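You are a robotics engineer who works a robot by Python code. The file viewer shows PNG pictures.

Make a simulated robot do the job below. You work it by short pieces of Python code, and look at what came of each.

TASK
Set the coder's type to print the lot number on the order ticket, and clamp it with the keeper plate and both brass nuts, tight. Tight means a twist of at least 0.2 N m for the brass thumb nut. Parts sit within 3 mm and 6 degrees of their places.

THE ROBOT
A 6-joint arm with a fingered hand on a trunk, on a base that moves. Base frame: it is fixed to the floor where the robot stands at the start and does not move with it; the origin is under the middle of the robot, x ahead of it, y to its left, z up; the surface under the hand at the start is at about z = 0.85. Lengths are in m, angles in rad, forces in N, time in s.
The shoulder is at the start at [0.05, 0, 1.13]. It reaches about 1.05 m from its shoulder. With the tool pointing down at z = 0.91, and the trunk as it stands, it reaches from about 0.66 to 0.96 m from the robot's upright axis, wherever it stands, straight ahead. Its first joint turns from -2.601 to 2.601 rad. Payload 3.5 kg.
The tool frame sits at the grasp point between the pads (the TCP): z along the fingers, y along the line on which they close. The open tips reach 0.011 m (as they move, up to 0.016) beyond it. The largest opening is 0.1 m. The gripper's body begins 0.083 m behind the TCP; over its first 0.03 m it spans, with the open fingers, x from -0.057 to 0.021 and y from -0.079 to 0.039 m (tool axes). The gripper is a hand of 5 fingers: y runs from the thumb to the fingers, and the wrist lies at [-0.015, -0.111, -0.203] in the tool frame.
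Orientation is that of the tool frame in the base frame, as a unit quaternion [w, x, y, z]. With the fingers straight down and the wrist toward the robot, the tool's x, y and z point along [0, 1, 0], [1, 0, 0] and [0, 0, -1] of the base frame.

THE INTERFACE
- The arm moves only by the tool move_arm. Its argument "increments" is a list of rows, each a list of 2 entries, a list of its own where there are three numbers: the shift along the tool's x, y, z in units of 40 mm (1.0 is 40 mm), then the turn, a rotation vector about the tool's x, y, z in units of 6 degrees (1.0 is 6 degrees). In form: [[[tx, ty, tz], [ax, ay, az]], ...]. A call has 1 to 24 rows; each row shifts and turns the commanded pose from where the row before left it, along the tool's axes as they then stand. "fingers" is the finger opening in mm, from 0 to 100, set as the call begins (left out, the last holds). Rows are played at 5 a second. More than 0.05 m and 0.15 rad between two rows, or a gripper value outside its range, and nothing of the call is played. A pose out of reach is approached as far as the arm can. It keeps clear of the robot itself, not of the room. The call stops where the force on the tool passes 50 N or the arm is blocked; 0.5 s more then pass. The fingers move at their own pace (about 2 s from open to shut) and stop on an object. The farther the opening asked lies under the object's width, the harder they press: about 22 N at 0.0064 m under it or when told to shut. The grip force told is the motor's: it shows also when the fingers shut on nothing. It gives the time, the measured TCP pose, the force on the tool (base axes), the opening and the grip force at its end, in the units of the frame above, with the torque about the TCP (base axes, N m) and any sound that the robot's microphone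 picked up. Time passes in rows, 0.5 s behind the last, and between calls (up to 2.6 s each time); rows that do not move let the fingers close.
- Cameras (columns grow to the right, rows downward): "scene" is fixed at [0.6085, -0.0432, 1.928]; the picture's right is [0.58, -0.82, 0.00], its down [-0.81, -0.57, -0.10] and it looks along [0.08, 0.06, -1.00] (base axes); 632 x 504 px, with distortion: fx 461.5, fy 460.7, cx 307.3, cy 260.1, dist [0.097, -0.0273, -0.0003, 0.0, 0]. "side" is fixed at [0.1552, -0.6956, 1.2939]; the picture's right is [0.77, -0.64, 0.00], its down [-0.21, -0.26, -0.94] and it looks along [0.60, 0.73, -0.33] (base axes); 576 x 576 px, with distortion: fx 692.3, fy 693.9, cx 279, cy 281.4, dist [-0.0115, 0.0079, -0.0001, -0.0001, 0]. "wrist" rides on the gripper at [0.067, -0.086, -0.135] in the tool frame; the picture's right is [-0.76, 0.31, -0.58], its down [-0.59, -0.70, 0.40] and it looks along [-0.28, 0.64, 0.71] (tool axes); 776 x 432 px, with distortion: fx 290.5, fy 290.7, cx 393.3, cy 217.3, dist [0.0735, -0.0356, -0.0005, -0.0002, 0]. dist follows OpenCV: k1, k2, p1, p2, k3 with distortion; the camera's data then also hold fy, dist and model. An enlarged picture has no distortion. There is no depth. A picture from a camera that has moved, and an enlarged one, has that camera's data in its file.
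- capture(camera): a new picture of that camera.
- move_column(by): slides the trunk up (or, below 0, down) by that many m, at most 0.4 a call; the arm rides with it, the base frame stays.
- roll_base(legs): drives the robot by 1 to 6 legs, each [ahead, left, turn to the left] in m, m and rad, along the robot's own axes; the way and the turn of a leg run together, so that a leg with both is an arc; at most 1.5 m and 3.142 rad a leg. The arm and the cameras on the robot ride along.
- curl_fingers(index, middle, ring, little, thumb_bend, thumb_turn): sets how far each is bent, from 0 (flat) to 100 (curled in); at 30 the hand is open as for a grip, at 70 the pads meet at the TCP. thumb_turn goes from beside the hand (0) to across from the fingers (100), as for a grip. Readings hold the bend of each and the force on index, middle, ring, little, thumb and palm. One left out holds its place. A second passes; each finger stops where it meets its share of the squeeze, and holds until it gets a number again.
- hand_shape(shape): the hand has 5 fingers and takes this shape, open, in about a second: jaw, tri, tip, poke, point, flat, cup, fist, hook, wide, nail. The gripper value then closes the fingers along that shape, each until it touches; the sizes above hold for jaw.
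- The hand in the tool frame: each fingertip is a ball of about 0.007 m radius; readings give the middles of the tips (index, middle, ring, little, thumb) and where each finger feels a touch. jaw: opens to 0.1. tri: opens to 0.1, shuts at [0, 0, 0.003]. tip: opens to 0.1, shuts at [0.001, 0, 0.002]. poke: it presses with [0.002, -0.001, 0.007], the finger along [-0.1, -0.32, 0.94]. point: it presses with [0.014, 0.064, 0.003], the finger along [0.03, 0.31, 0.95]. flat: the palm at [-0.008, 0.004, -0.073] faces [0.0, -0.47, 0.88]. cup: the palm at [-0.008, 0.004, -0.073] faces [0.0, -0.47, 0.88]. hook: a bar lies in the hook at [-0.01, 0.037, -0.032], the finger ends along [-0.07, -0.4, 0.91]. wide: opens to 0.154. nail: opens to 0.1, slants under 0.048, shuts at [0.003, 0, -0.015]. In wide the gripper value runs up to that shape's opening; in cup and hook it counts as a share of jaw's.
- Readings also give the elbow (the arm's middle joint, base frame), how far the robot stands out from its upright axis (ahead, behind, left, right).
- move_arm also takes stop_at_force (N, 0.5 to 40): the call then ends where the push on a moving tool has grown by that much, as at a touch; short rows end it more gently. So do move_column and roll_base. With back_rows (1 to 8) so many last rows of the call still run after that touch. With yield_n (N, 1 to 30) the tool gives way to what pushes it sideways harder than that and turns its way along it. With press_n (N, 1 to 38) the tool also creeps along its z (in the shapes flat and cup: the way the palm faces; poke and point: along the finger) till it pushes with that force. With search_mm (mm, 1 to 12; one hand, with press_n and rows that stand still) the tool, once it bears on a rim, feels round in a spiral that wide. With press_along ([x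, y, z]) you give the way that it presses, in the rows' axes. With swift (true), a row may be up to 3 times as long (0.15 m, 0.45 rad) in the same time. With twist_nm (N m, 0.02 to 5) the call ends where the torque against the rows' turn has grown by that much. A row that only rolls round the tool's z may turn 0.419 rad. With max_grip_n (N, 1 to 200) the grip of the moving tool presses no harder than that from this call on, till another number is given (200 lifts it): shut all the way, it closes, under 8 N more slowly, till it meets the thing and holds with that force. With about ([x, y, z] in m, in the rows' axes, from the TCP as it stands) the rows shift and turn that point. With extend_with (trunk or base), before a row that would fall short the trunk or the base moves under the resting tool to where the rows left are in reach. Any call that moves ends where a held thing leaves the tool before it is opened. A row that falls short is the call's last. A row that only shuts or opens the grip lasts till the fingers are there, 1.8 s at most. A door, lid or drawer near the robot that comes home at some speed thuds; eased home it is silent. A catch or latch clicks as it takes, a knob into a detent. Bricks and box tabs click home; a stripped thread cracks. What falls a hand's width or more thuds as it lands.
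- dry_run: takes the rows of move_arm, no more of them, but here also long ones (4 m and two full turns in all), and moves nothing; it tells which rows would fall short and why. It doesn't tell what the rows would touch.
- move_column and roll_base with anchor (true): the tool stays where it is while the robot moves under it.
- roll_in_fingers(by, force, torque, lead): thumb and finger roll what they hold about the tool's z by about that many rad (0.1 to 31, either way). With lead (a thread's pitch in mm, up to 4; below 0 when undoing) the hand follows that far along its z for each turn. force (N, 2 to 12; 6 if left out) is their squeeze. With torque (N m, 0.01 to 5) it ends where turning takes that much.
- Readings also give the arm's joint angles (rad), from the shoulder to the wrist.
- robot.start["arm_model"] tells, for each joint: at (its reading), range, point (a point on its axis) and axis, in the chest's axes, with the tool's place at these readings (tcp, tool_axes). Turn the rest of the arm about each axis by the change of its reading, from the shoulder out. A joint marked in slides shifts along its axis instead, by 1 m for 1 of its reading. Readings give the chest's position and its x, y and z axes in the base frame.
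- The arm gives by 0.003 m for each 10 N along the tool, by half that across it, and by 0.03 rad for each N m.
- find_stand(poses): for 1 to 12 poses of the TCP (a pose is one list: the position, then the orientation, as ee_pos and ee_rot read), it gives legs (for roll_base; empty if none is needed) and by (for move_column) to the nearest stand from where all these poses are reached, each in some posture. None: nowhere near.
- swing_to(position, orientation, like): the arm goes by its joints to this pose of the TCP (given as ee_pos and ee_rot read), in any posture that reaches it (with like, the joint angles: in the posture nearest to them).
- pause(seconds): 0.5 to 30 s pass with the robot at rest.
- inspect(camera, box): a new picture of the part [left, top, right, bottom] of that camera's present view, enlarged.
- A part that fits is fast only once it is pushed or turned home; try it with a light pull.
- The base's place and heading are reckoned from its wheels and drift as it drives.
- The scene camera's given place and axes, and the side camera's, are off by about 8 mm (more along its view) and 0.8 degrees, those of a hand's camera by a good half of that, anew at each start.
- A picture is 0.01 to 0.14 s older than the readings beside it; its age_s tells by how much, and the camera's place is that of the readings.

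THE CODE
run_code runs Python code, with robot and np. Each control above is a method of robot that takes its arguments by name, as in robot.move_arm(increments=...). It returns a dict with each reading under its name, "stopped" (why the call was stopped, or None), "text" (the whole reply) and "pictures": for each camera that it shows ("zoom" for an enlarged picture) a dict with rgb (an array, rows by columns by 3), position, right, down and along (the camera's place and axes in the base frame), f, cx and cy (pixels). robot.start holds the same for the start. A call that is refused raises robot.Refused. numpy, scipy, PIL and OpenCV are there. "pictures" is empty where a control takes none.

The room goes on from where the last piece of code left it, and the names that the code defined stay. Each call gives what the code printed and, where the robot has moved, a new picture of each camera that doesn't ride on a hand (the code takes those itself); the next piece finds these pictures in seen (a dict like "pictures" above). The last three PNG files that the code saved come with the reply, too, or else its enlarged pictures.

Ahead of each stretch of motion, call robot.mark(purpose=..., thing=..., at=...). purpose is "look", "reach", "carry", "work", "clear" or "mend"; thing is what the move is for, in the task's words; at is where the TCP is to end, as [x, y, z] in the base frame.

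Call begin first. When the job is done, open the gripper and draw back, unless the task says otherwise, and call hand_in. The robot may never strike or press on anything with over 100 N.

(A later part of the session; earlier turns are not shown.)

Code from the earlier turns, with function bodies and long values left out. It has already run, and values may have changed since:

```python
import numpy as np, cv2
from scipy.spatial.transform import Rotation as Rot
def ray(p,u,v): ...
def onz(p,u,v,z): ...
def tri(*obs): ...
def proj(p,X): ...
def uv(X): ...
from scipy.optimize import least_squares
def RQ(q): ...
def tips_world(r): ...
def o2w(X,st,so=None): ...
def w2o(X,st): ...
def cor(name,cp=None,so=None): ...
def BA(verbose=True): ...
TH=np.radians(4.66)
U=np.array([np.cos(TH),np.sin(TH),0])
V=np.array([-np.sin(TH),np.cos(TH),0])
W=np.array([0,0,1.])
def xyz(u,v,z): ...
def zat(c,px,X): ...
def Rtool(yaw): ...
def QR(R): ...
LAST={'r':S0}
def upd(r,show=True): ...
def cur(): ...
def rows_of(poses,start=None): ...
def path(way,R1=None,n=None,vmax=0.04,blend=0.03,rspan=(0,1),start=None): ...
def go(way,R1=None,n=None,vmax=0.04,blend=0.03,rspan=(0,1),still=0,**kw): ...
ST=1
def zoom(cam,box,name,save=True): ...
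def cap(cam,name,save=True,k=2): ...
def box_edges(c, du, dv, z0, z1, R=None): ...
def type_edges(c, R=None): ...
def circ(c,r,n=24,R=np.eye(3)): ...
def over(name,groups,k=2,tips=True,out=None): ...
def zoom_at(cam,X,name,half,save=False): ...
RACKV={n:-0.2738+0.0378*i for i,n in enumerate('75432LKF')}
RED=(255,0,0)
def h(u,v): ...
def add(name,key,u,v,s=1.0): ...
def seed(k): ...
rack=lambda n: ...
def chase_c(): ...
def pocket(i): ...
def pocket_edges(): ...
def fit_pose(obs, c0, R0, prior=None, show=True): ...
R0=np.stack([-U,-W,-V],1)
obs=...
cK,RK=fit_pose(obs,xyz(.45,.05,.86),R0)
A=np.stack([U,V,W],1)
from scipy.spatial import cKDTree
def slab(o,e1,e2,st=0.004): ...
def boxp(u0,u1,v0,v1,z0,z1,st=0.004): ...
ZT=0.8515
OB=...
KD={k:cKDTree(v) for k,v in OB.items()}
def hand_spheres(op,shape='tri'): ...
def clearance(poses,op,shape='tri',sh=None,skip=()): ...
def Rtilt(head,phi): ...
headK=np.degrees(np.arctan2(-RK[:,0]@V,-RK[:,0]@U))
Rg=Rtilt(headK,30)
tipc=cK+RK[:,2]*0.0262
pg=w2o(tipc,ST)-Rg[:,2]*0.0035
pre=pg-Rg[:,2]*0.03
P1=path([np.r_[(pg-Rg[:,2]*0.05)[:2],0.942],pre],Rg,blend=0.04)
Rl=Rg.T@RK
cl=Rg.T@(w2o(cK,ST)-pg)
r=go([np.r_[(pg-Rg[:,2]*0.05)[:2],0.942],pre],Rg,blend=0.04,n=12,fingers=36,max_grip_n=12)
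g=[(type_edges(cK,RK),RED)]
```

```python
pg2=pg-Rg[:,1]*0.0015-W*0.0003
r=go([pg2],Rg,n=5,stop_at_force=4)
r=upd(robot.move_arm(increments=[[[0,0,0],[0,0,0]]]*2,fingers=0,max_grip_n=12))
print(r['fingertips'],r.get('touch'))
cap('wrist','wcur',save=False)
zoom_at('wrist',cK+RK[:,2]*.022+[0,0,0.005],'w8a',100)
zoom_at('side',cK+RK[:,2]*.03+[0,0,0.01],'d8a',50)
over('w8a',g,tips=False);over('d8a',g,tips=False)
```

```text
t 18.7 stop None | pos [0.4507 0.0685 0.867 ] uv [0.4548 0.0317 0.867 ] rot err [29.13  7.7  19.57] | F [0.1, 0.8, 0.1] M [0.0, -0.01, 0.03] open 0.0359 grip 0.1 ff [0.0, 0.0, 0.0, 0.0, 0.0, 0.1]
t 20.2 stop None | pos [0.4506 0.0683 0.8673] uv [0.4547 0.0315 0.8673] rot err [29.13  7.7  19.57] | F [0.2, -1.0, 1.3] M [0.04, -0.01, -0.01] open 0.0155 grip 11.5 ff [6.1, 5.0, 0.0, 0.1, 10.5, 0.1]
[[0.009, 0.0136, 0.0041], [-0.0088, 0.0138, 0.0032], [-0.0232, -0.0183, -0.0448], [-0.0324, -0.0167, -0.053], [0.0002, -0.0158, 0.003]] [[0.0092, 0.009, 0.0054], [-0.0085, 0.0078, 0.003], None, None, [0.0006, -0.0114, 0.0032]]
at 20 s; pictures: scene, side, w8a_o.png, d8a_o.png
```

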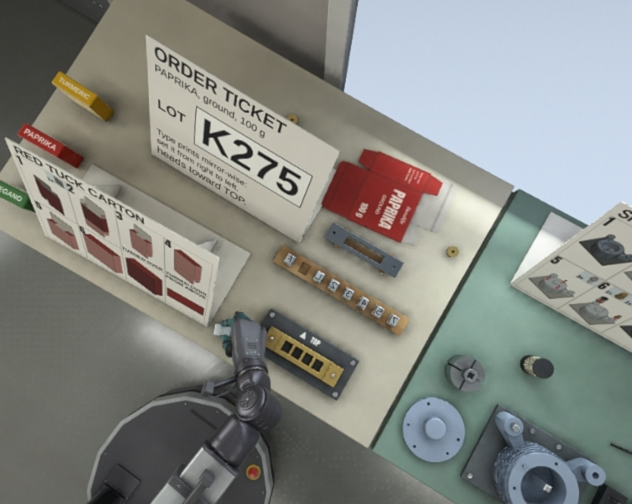

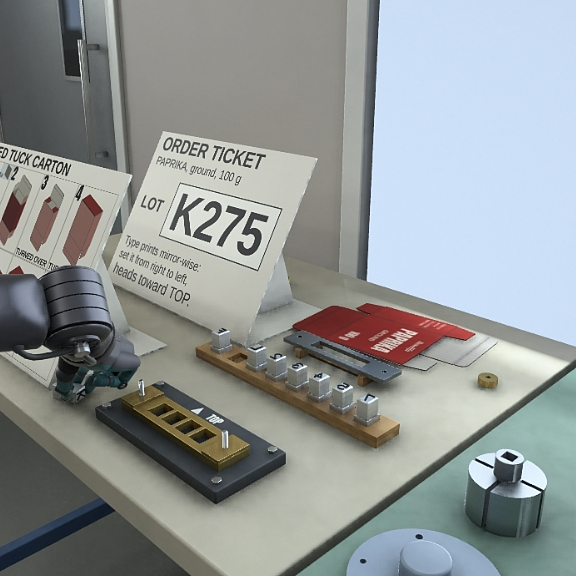

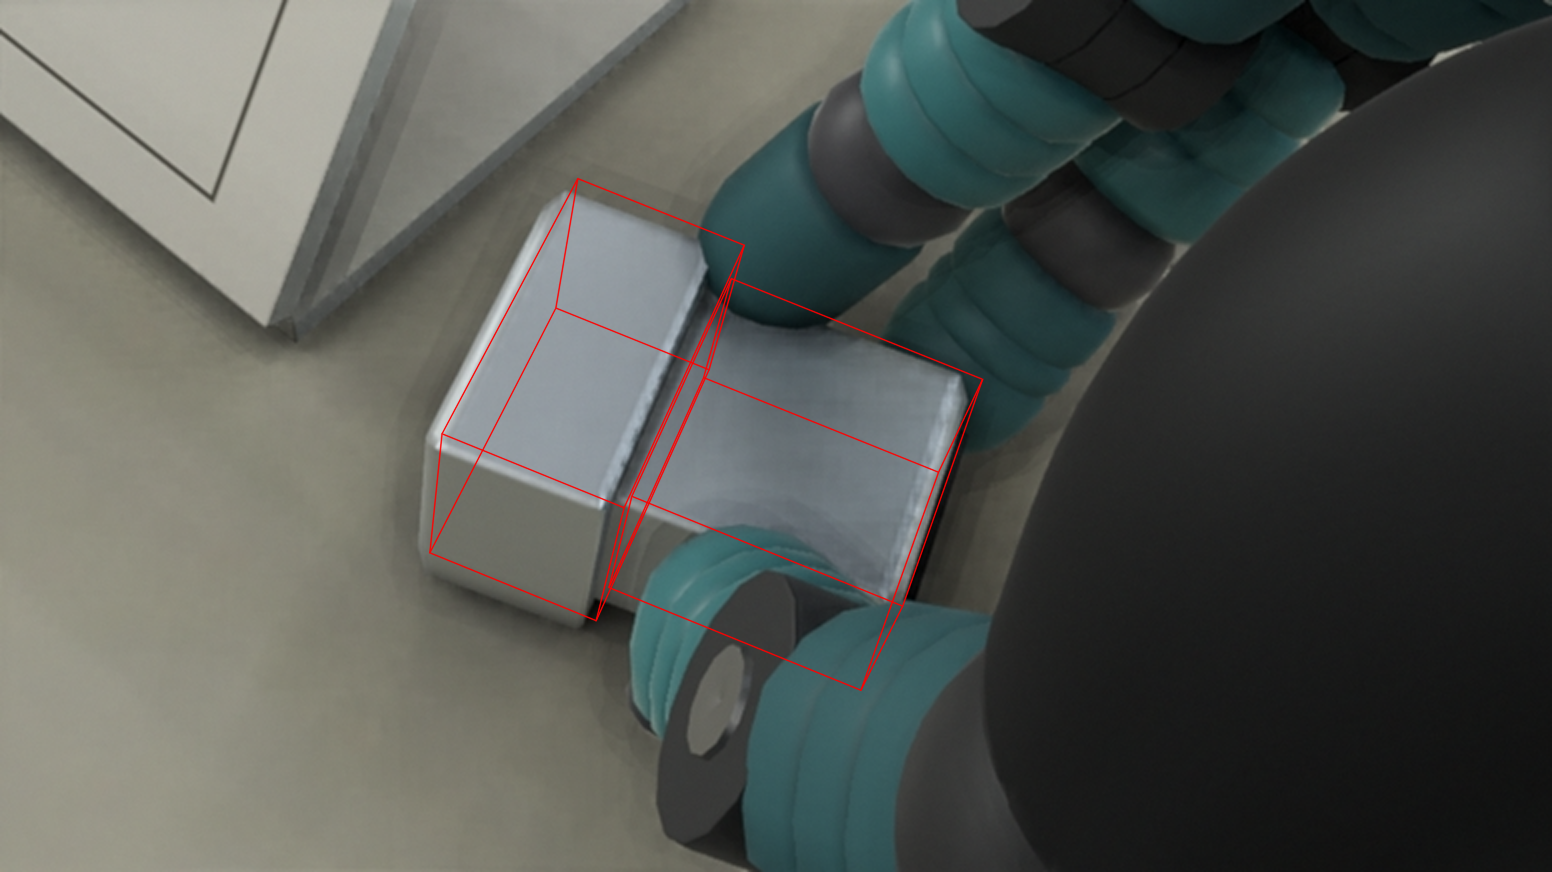

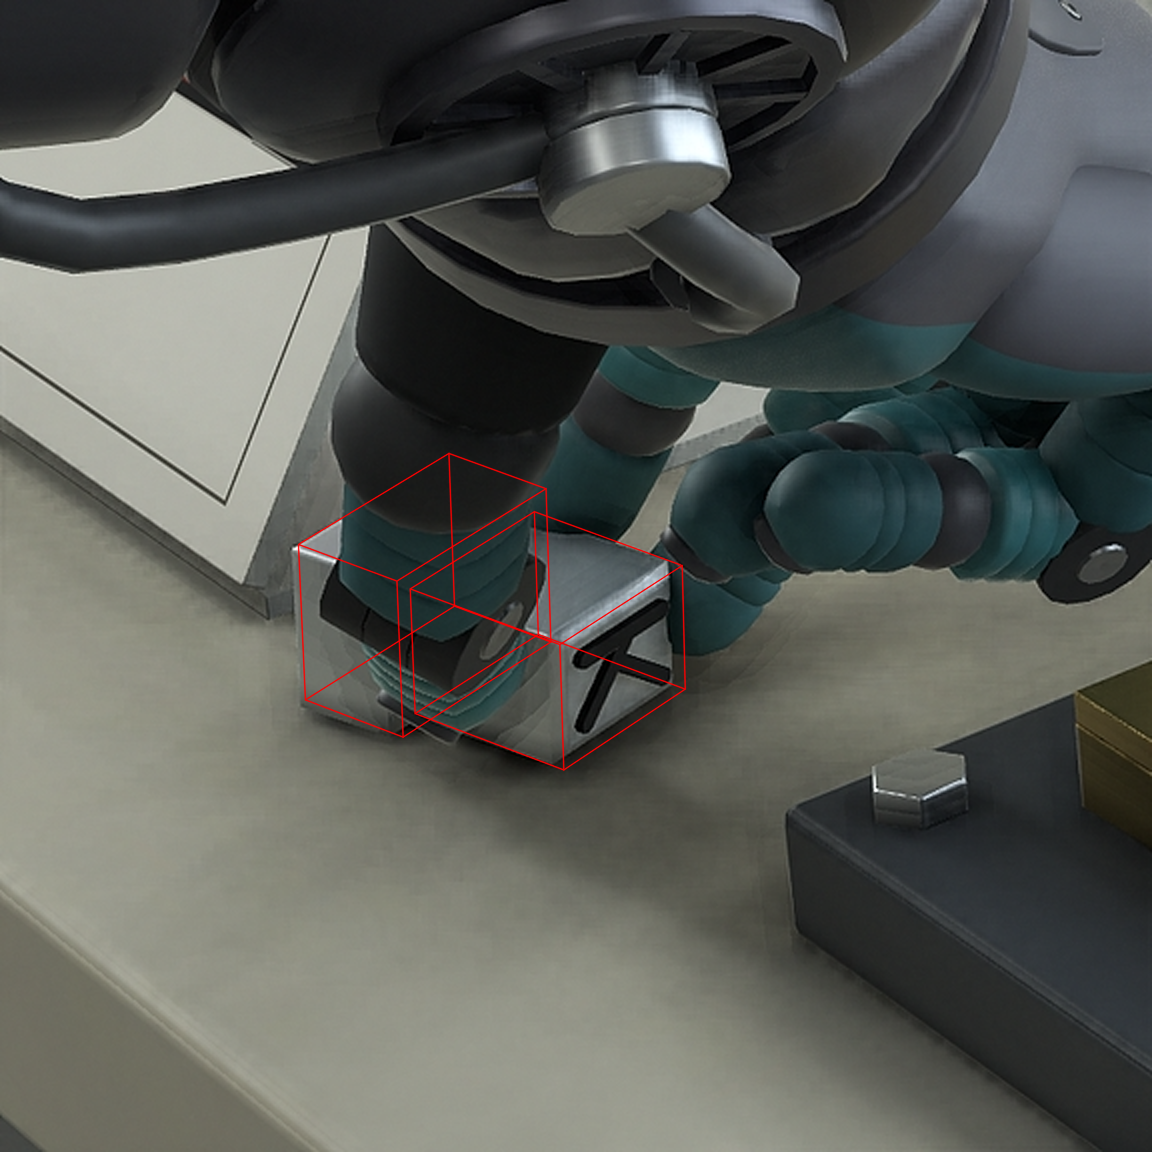

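```python
p,R=cur()
rows=[[[0,0,0],[0,0,0]]]+rows_of(path([p+W*0.008],n=3))
r=upd(robot.move_arm(increments=rows,max_grip_n=7))
print(r['fingertips'],r.get('touch'))
cap('wrist','wcur',save=False)
zoom_at('wrist',cK+RK[:,2]*.022+[0,0,0.013],'w9a',100)
zoom_at('side',cK+RK[:,2]*.03+[0,0,0.018],'d9a',50)
g=[(type_edges(cK+W*0.008,RK),RED)]
over('w9a',g,tips=False);over('d9a',g,tips=False)
```

```text
t 21.5 stop None | pos [0.45   0.0682 0.8745] uv [0.4541 0.0314 0.8745] rot err [29.2   7.78 19.73] | F [-0.9, -0.8, 0.3] M [0.03, -0.02, -0.03] open 0.0156 grip 7.2 ff [3.8, 2.8, 0.0, 0.1, 6.7, 0.1]
[[0.0084, 0.0135, 0.0036], [-0.0088, 0.0138, 0.0032], [-0.0229, -0.02, -0.0543], [-0.0318, -0.0166, -0.0629], [-0.0001, -0.0171, 0.0034]] [[0.0076, 0.0079, 0.0051], [-0.0084, 0.0078, 0.0032], None, None, [-0.0002, -0.0115, 0.0032]]
at 22 s; pictures: scene, side, w9a_o.png, d9a_o.png
```

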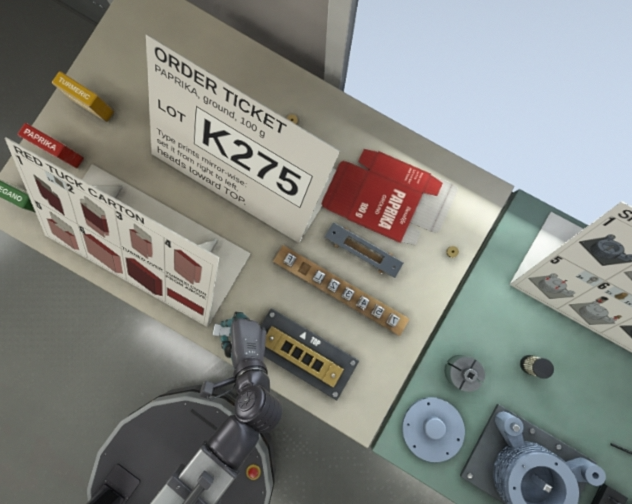

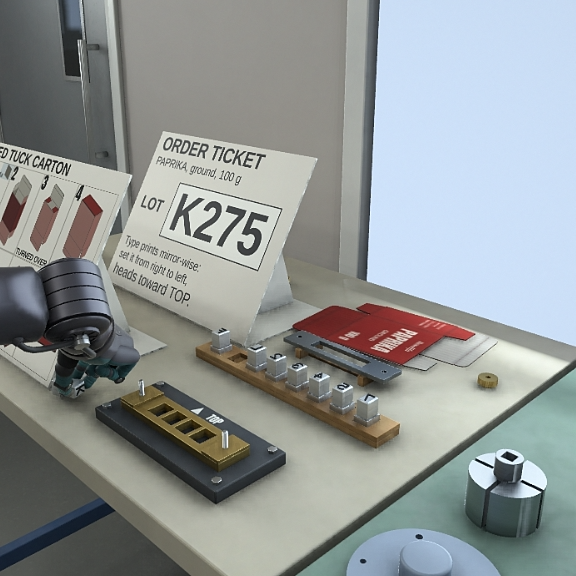

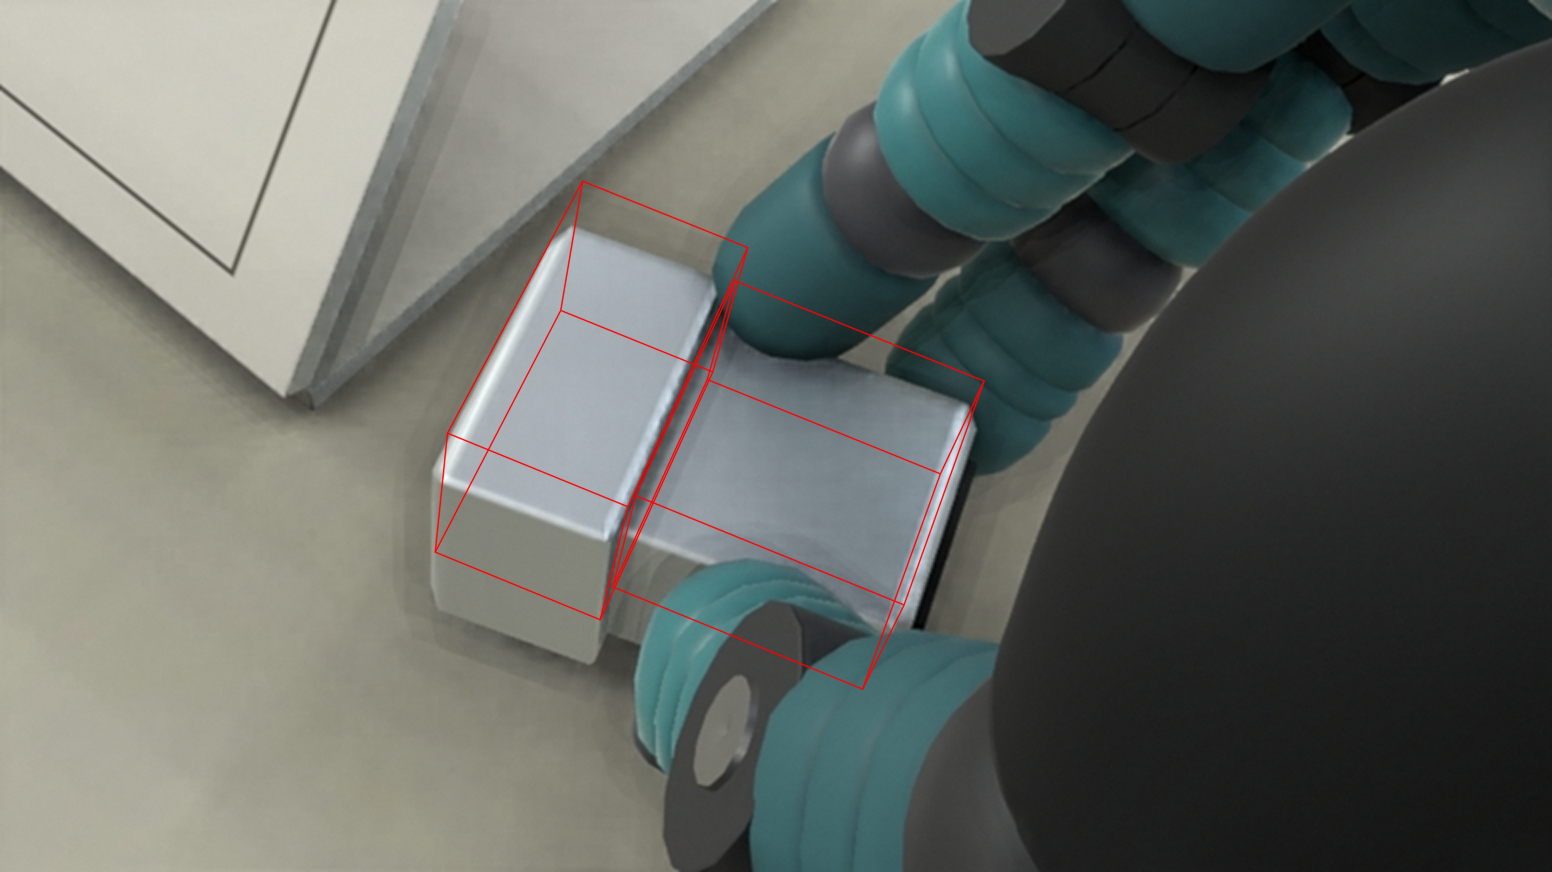

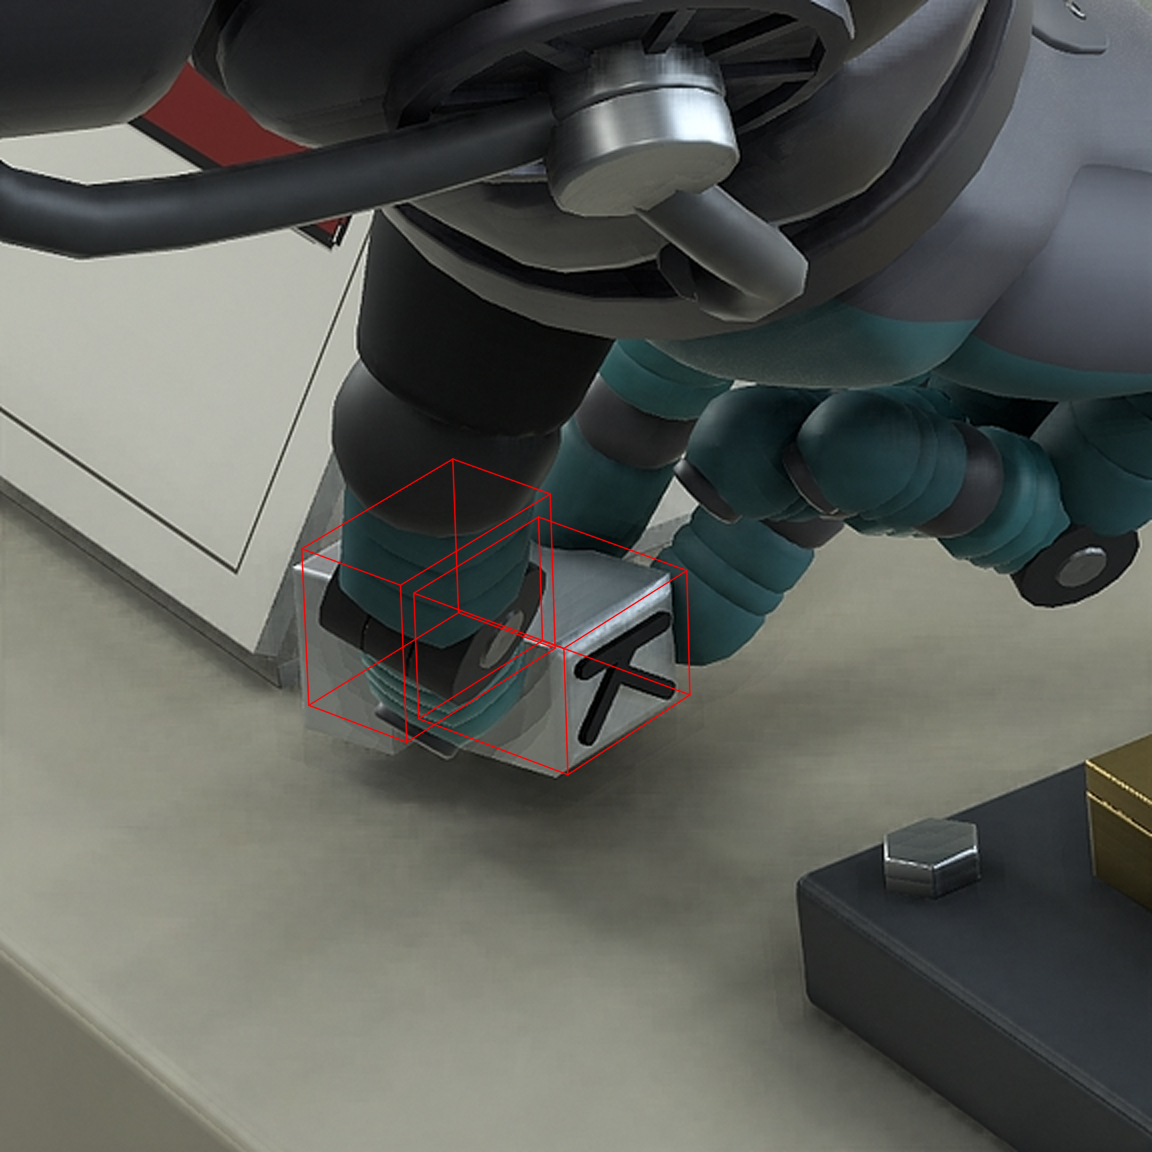

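```python
p,R=cur()
Rs=Rtilt(90,-60)
ps=xyz(0.60,-0.30,ZT+0.001)-Rs@cl
hov=ps+W*0.012
way=[p+W*0.075-V*0.02,hov+W*0.075,hov]
P=path(way,Rs,n=24,blend=0.06,rspan=(0.08,0.88))
clearance(P,0.02)
rows=rows_of(P);print(np.abs(np.array(rows)).max(0))
dr=robot.dry_run(increments=rows)['text'];print(dr)
if dr.startswith('every'):
    robot.mark(purpose='mend',thing='type K',at=list(map(float,ps)))
    r=upd(robot.move_arm(increments=rows))
    print(r['fingertips'],r.get('touch'),r['joint angles'])
    p,R=cur();cT=o2w(p+R@cl,ST);RTy=R@Rl
    cap('wrist','wcur',save=False)
    zoom_at('wrist',cT+RTy[:,2]*.018,'w10a',100)
    zoom_at('side',cT+RTy[:,2]*.02,'d10a',90)
    g=[(type_edges(cT,RTy),RED)]
    over('w10a',g,tips=False);over('d10a',g,tips=False)
```

```text
{'table': (0.0128, 0, [-0.009, 0.018, 0.004]), 'chase': (0.0192, 0, [-0.044, 0.027, -0.043]), 'studs': (0.0234, 0, [-0.047, 0.026, -0.069]), 'rack': (0.0404, 23, [0.0, -0.018, 0.004]), 'card': (0.0245, 0, [0.008, 0.018, 0.004])}
[[0.5772 0.5072 0.4929]
 [0.219  0.8574 0.8158]]
every row is in reach
fingertips at the last pose, as now bent (base frame): [[0.616, -0.238, 0.884], [0.623, -0.236, 0.899], [0.583, -0.274, 0.94], [0.581, -0.271, 0.951], [0.621, -0.267, 0.891]]
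t 26.8 stop None | pos [ 0.619  -0.2531  0.8928] uv [ 0.5964 -0.3026  0.8928] rot err [-42.73 -50.44  80.65] | F [0.9, 0.6, -0.1] M [0.06, -0.01, 0.02] open 0.013 grip 7.6 ff [0.7, 4.1, 0.0, 0.0, 4.4, 0.0]
[[0.0081, 0.0103, 0.0033], [-0.0088, 0.0144, 0.0037], [-0.0229, -0.02, -0.0543], [-0.0318, -0.0166, -0.0629], [0.0003, -0.0146, 0.0014]] [[0.0054, 0.0094, 0.0082], [-0.0079, 0.01, 0.0043], None, None, [-0.0005, -0.0092, 0.0028]] [0.518, 1.386, 0.0, 0.188, 1.197, -1.262, -2.876]
at 27 s; pictures: scene, side, w10a_o.png, d10a_o.png
```

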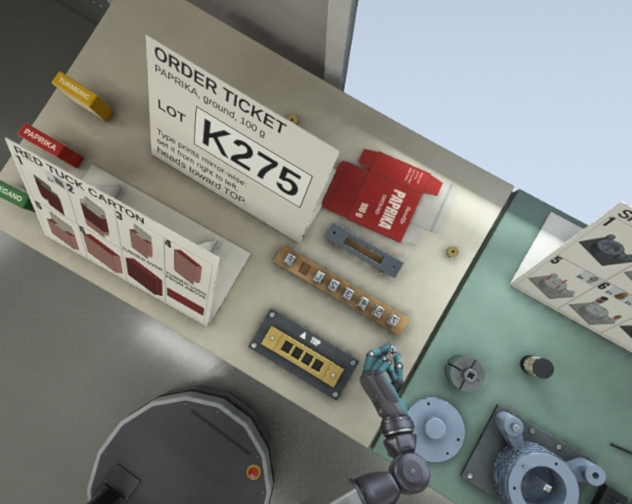

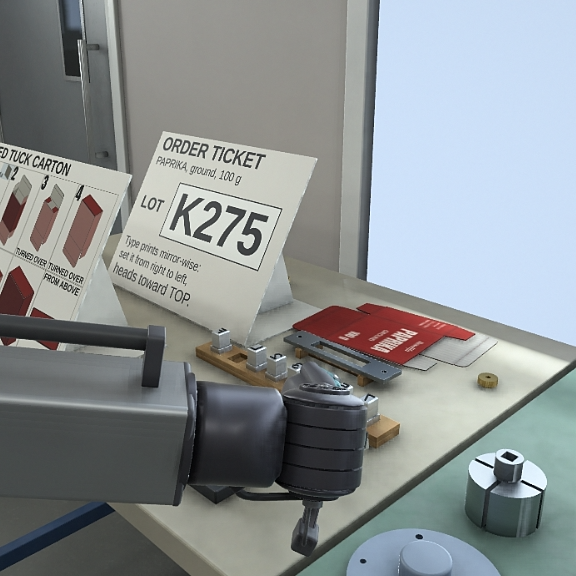

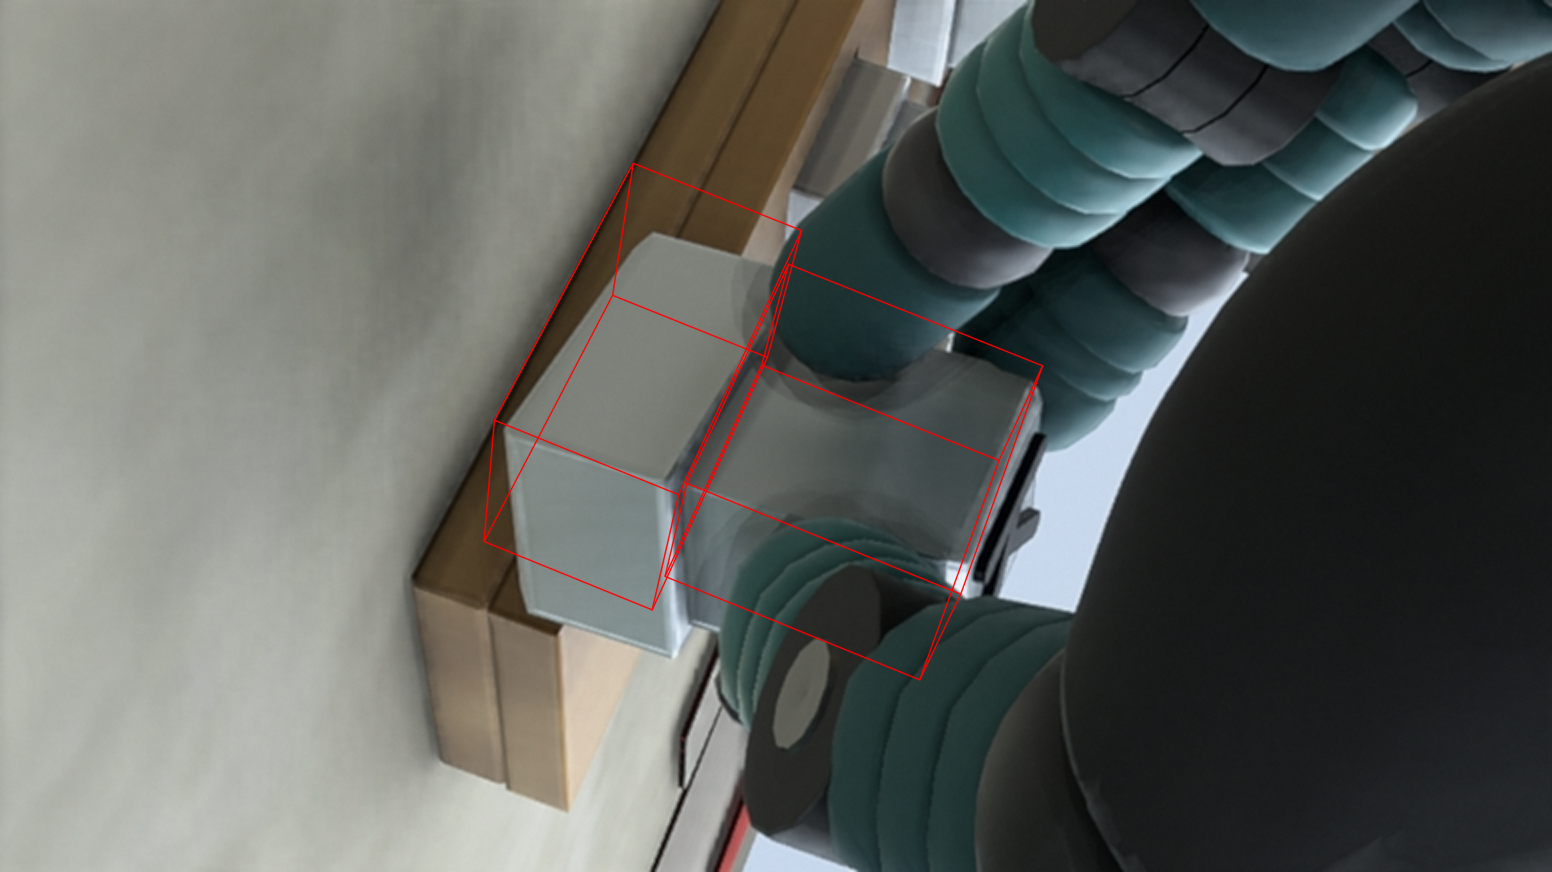

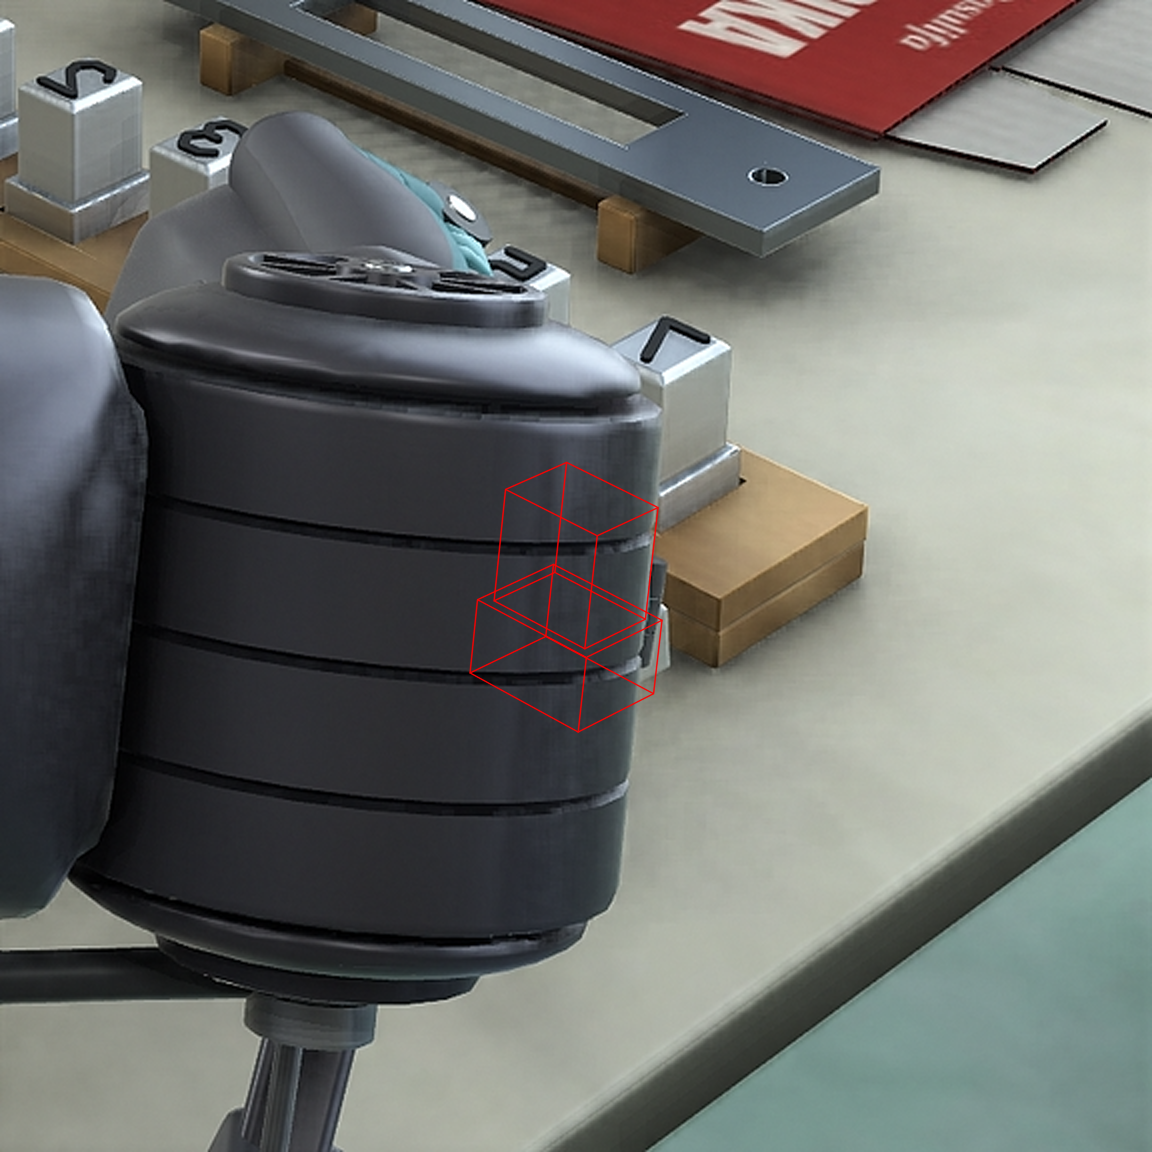

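```python
obs=[('w10a',(.012,-.01,0),*h(503,428)),('w10a',(-.012,-.01,0),*h(652,231)),('w10a',(.012,.01,0),*h(526,614)),('w10a',(.012,-.01,.014),*h(668,481)),('w10a',(.012,.01,.014),*h(674,659)),('w10a',(-.01,-.008,.035),*h(1035,378)),('w10a',(.01,-.008,.035),*h(952,570))]
cT2,RT2=fit_pose(obs,cT,RTy,prior=[.003]*3+[.5]*3)
print(uv(cT2),uv(cT),'\n',A.T@RT2)
print('corners z',[round((cT2+RT2@np.array([a,b,0]))[2]-ZT,4) for a in(-.012,.012) for b in(-.01,.01)])
over('w10a',[(type_edges(cT2,RT2),RED)],tips=False)
zoom_at('scene',cT2,'s10',40,save=True)
cap('wrist','w10')
```

```text
res [-1.1  0.5 -1.   0.3 -1.8 -3.5  1.2  0.7  3.7  0.8  2.8  1.3 -1.6 -2.1]
[ 0.6147 -0.3002  0.8666] [ 0.6036 -0.3015  0.865 ] 
 [[-0.2123  0.9628 -0.1669]
 [-0.9738 -0.2227 -0.0457]
 [-0.0812  0.1528  0.9849]]
corners z [np.float64(0.0146), np.float64(0.0176), np.float64(0.0126), np.float64(0.0157)]
at 27 s; pictures: w10a_o.png, s10.png, w10.png
```

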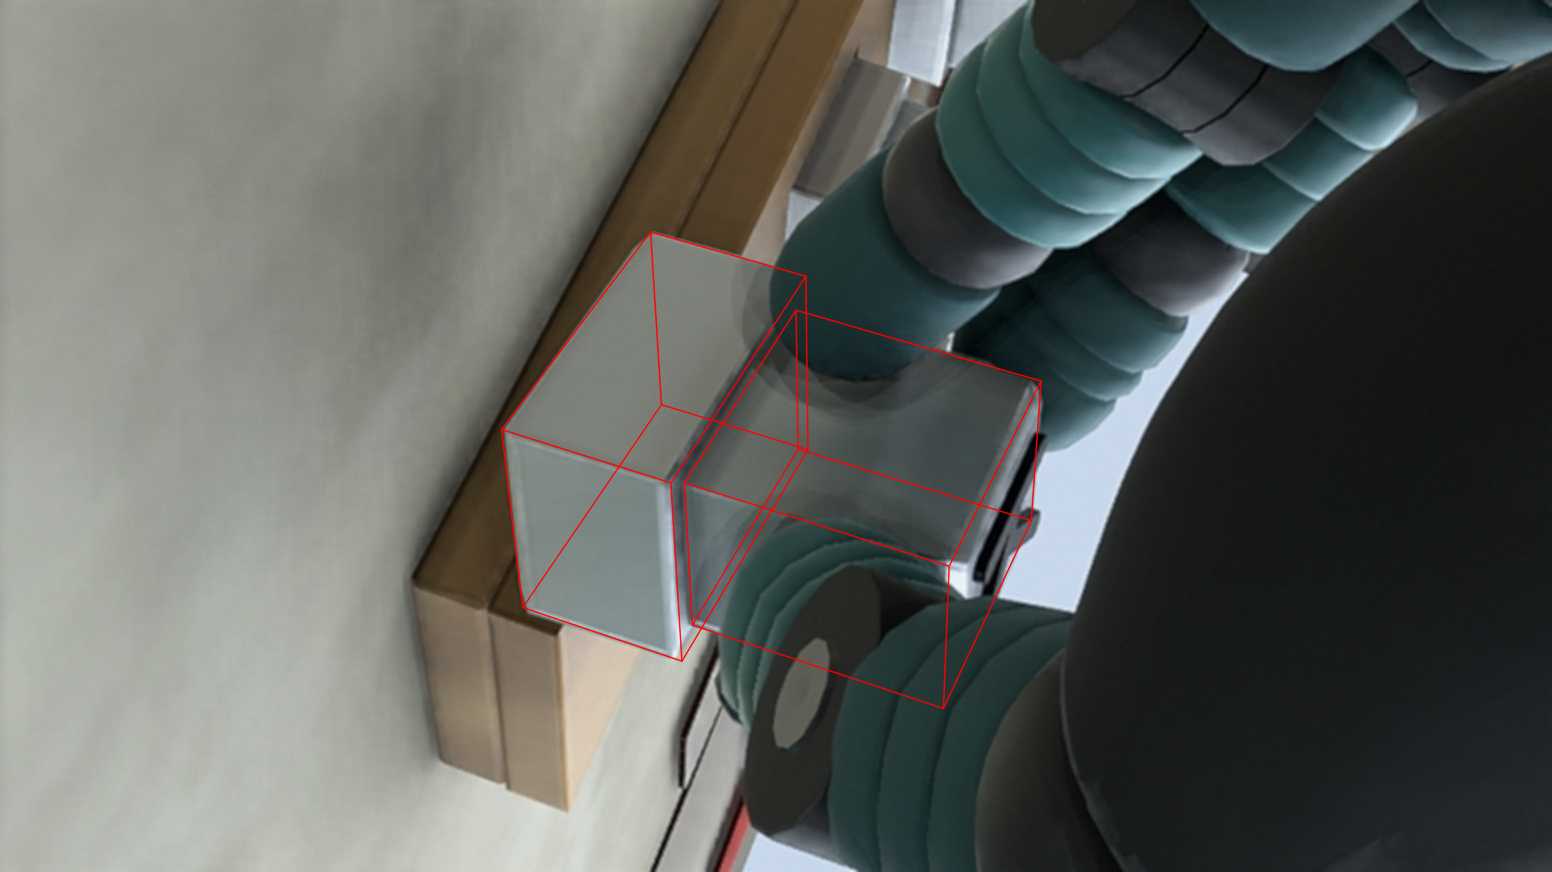

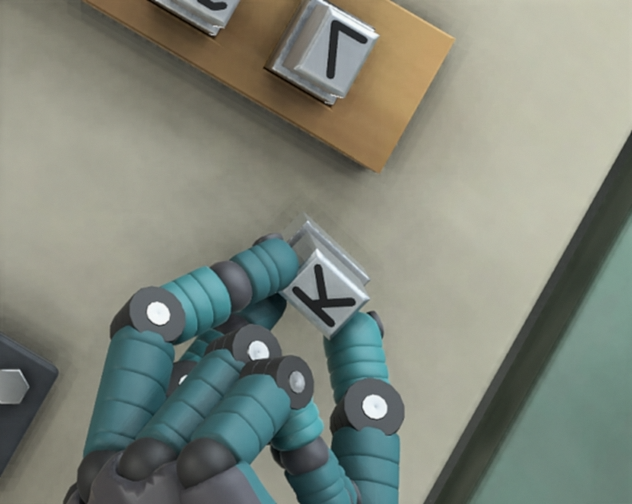

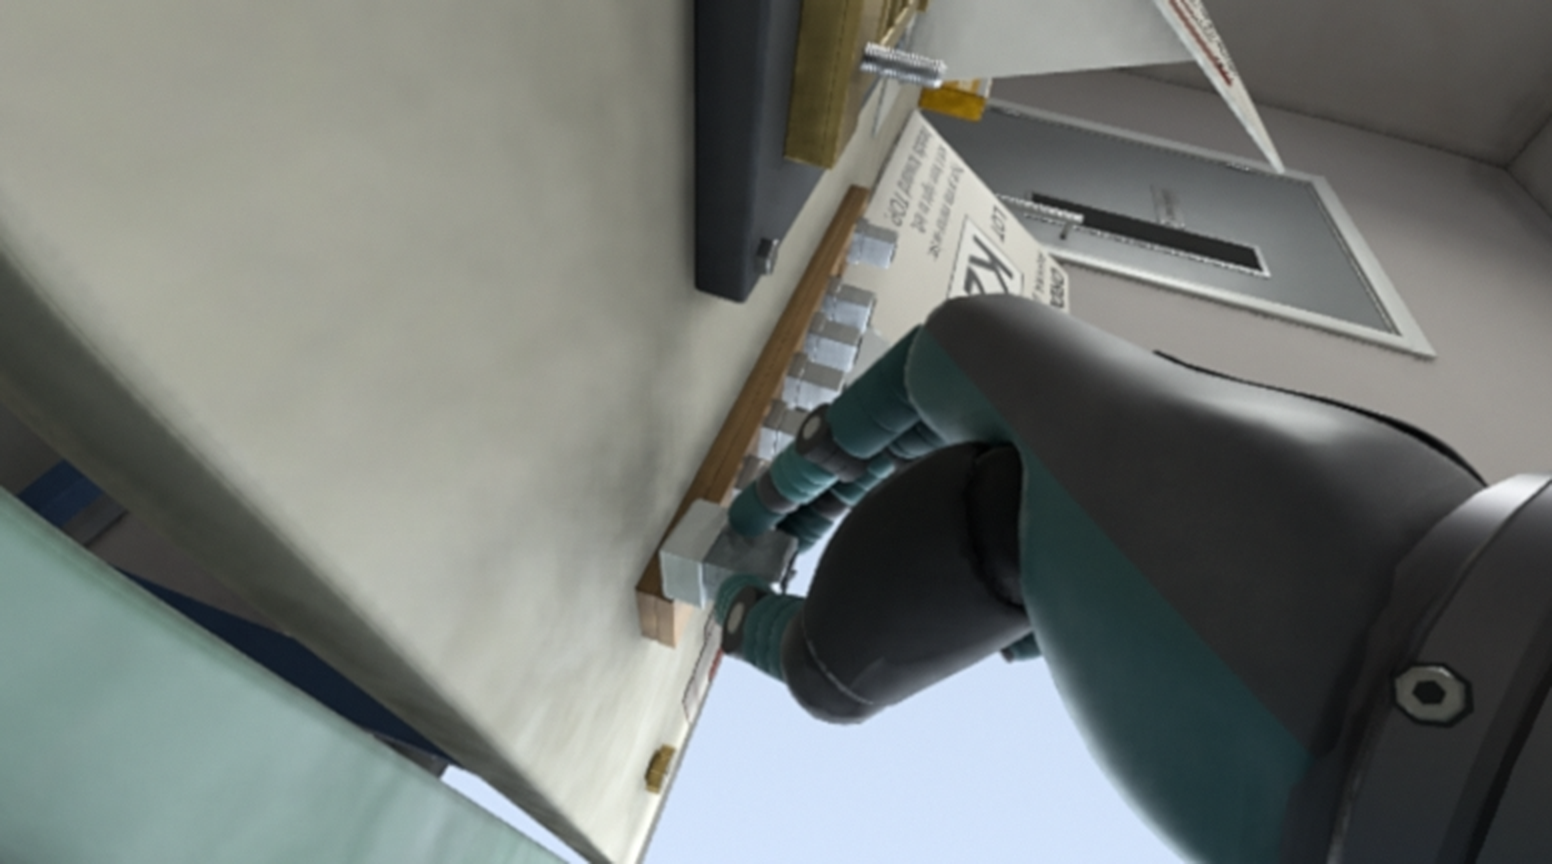

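```python
p,R=cur();co=w2o(cT2,ST)
ax=np.cross(RT2[:,2],W);Rc=Rot.from_rotvec(ax/np.linalg.norm(ax)*np.arcsin(np.linalg.norm(ax))*0.85).as_matrix()
cfin=co-U*0.006;cfin[2]=ZT-0.0008
pfin=cfin+Rc@(p-co);Rfin=Rc@R
P=path([pfin],Rfin,n=5,rspan=(0,0.75));clearance(P,0.04)
dr=robot.dry_run(increments=rows_of(P))['text'];print(dr)
if dr.startswith('every'):
    r=upd(robot.move_arm(increments=rows_of(P),stop_at_force=2.5))
    print(r['fingertips'],r.get('touch'))
    zoom_at('wrist',cT+RTy[:,2]*.018,'w11a',100,save=True)
    r=upd(robot.move_arm(increments=[[[0,0,0],[0,0,0]]],fingers=42))
    zoom_at('wrist',cT+RTy[:,2]*.018,'w11b',100,save=True)
    zoom_at('scene',cT2,'s11',40,save=True)
```

```text
{'table': (0.01, 4, [0.008, 0.028, 0.004]), 'chase': (0.0178, 4, [0.012, 0.039, -0.033]), 'studs': (0.0484, 4, [0.01, 0.025, -0.085]), 'rack': (0.0327, 4, [-0.009, 0.028, 0.004])}
every row is in reach
fingertips at the last pose, as now bent (base frame): [[0.612, -0.24, 0.87], [0.623, -0.234, 0.883], [0.587, -0.27, 0.932], [0.587, -0.267, 0.943], [0.618, -0.265, 0.878]]
t 28.3 stop None | pos [ 0.6144 -0.2502  0.8803] uv [ 0.592  -0.2993  0.8803] rot err [-39.16 -42.29  84.17] | F [-0.1, -0.1, 1.9] M [-0.02, -0.02, -0.02] open 0.0136 grip 7.3 ff [0.4, 6.8, 0.0, 0.0, 6.6, 0.0]
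[[0.0078, 0.0091, 0.0018], [-0.0088, 0.0144, 0.0037], [-0.0229, -0.02, -0.0543], [-0.0318, -0.0166, -0.0629], [0.0018, -0.0145, 0.0035]] [[0.0041, 0.0077, 0.0061], [-0.0086, 0.01, 0.0045], None, None, [-0.0006, -0.0086, 0.0026]]
t 30.1 stop None | pos [ 0.6144 -0.2503  0.8798] uv [ 0.592  -0.2994  0.8798] rot err [-39.06 -42.37  84.05] | F [-0.7, -1.2, -0.6] M [-0.02, 0.0, 0.02] open 0.0425 grip 0.1 ff [0.1, 0.0, 0.0, 0.0, 0.0, 0.0]
at 30 s; pictures: scene, side, w11a.png, w11b.png, s11.png
```

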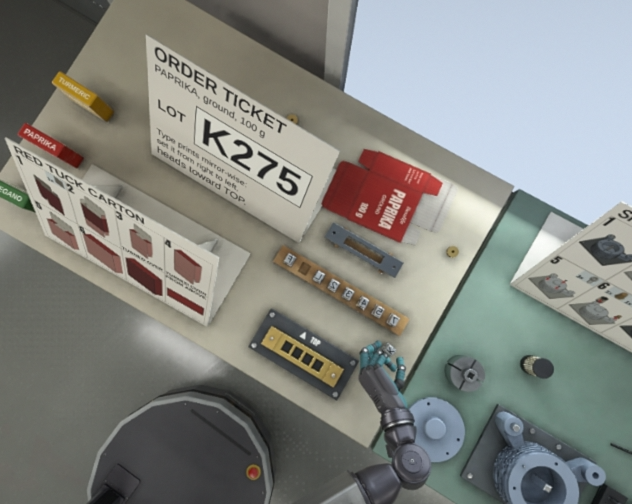

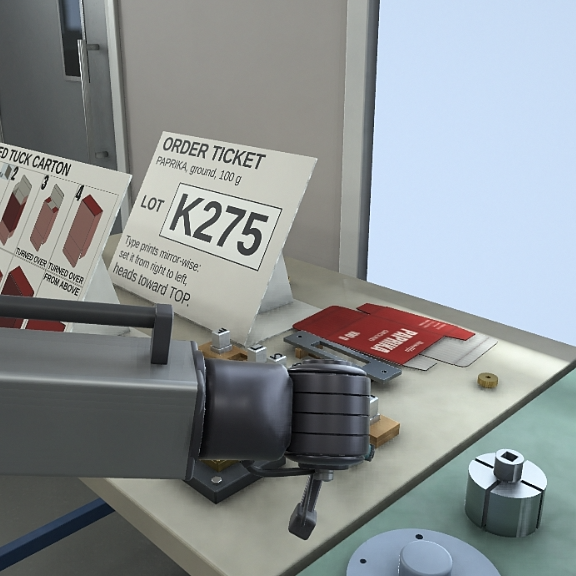

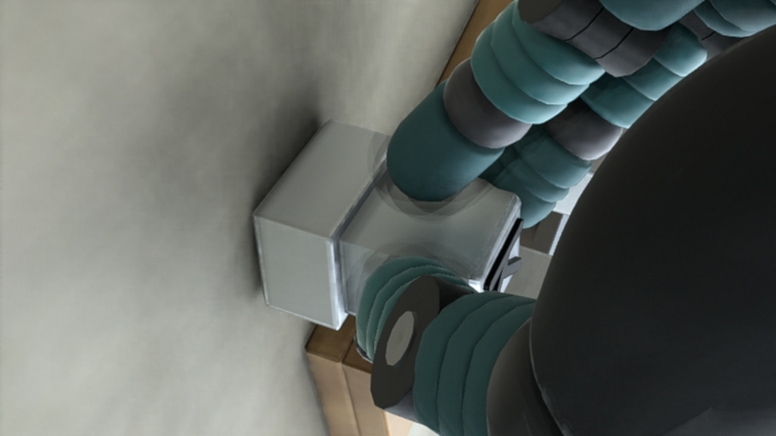

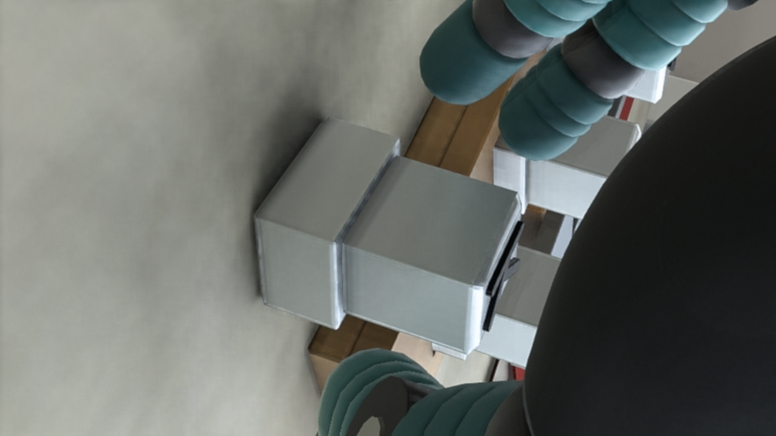

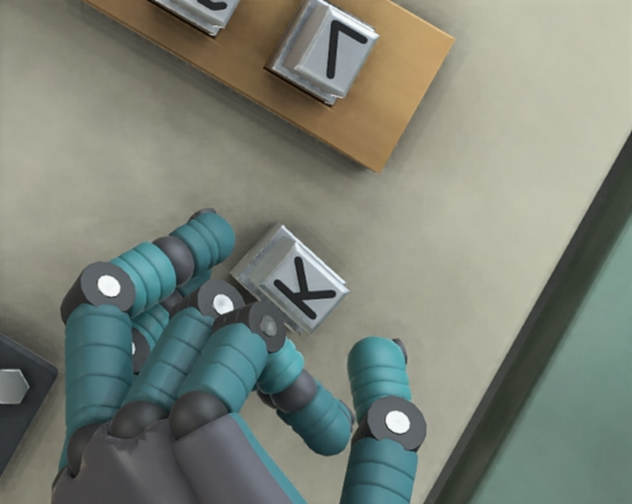

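```python
obs=[('w11b',(.012,-.01,0),253,215),('w11b',(-.012,-.01,0),324,116),('w11b',(.012,.01,0),264,305),('w11b',(.012,-.01,.014),336,241),('w11b',(.012,.01,.014),337,330),('w11b',(-.012,-.01,.014),400,139),('w11b',(-.01,-.008,.035),520,192),('w11b',(.01,-.008,.035),477,288),('w11b',(.01,.008,.035),467,358),
('s11',(-.012,.01,.014),282,223),('s11',(-.012,-.01,.014),230,274),('s11',(.01,.008,.035),350,290)]
Rh=lambda hd:Rot.from_rotvec([0,0,TH+np.radians(hd)]).as_matrix()
cS,RS=fit_pose(obs,xyz(.608,-.3,ZT),Rh(-105),prior=[.01,.01,.002,.002,.002,.5])
hd=np.degrees(np.arctan2(RS[:,0]@V,RS[:,0]@U));print(uv(cS),hd)
over('s11',[(type_edges(cS,RS),RED)],tips=False)
cSo=w2o(cS,ST)
gS=cSo+W*(0.025+0.0035)
def keypath(keys,n):
    # keys: (position, heading, tilt); smooth in the three together
    from scipy.interpolate import PchipInterpolator
    X=np.array([np.r_[k[0],k[1],k[2]] for k in keys])
    d=np.maximum(np.linalg.norm(np.diff(X[:,:3],axis=0),axis=1)/0.04,np.linalg.norm(np.diff(X[:,3:],axis=0),axis=1)/7)
    L=np.r_[0,np.cumsum(d)];f=PchipInterpolator(L,X)
    t=(np.arange(n)+.5)/n;w=np.minimum(1,np.minimum(t,1-t)/.15*.8+.2);s=np.cumsum(w)/w.sum()
    return [(x[:3],Rtilt(x[3],x[4])) for x in f(np.minimum(s*L[-1],L[-1]))]
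p,R=cur()
y=R[:,1];h0=np.degrees(np.arctan2(y@V,y@U));t0=np.degrees(np.arcsin(R[2,0]));print(h0,t0,np.degrees(Rot.from_matrix(Rtilt(h0,t0).T@R).as_rotvec()))
k1=p-R[:,2]*0.03+W*0.025
PA=keypath([(p,h0,t0),(k1,h0,t0+6),(gS+W*0.075,40,-15),(gS+W*0.075,-5,0)],22)
PB=path([gS+W*0.07+U*1e-4,gS+W*0.028],Rtilt(hd,0),n=18,rspan=(0,1),start=PA[-1])
clearance(PA,0.042);clearance(PB,0.08,'tip')
print(np.abs(np.array(rows_of(PA))).max(0),np.linalg.norm(np.array(rows_of(PA))[:,1],axis=1).max(),np.linalg.norm(np.array(rows_of(PB,PA[-1]))[:,1],axis=1).max())
print(robot.dry_run(increments=rows_of(PA[1::2]+PB[1::2]+[(gS,Rtilt(hd,0))]))['text'])
```

```text
res [-2.5 -0.2  0.  -0.9 -5.7 -1.9  0.3  1.8  1.6  0.9  2.4 -0.6  0.3  0.6 -1.2 -2.1  3.2 -2.1  9.1 -0.6 13.5  0.9  8.2 -1. ]
[ 0.6054 -0.3002  0.8503] -102.63970262227501
89.87413888903579 -52.01244849452253 [ 1.3629 -0.0549 -1.7469]
{'table': (0.0232, 0, [0.008, 0.029, 0.004]), 'chase': (0.0269, 0, [0.012, 0.039, -0.033]), 'studs': (0.0495, 0, [0.012, 0.032, -0.064]), 'rack': (0.0468, 0, [-0.009, 0.029, 0.004])}
{'table': (0.0428, 17, [0.0, -0.048, 0.004]), 'chase': (0.0571, 9, [0.0, -0.048, 0.004]), 'rack': (0.0317, 17, [0.0, -0.048, 0.004])}
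[[0.2062 0.0435 0.5413]
 [0.4998 0.6045 1.0267]] 1.2184797241334733 1.1442152651047872
every row is in reach
fingertips at the last pose, as now bent (base frame): [[0.631, -0.28, 0.874], [0.613, -0.277, 0.874], [0.605, -0.231, 0.919], [0.596, -0.23, 0.928], [0.63, -0.222, 0.875]]
at 30 s; pictures: scene, side, s11_o.png
```

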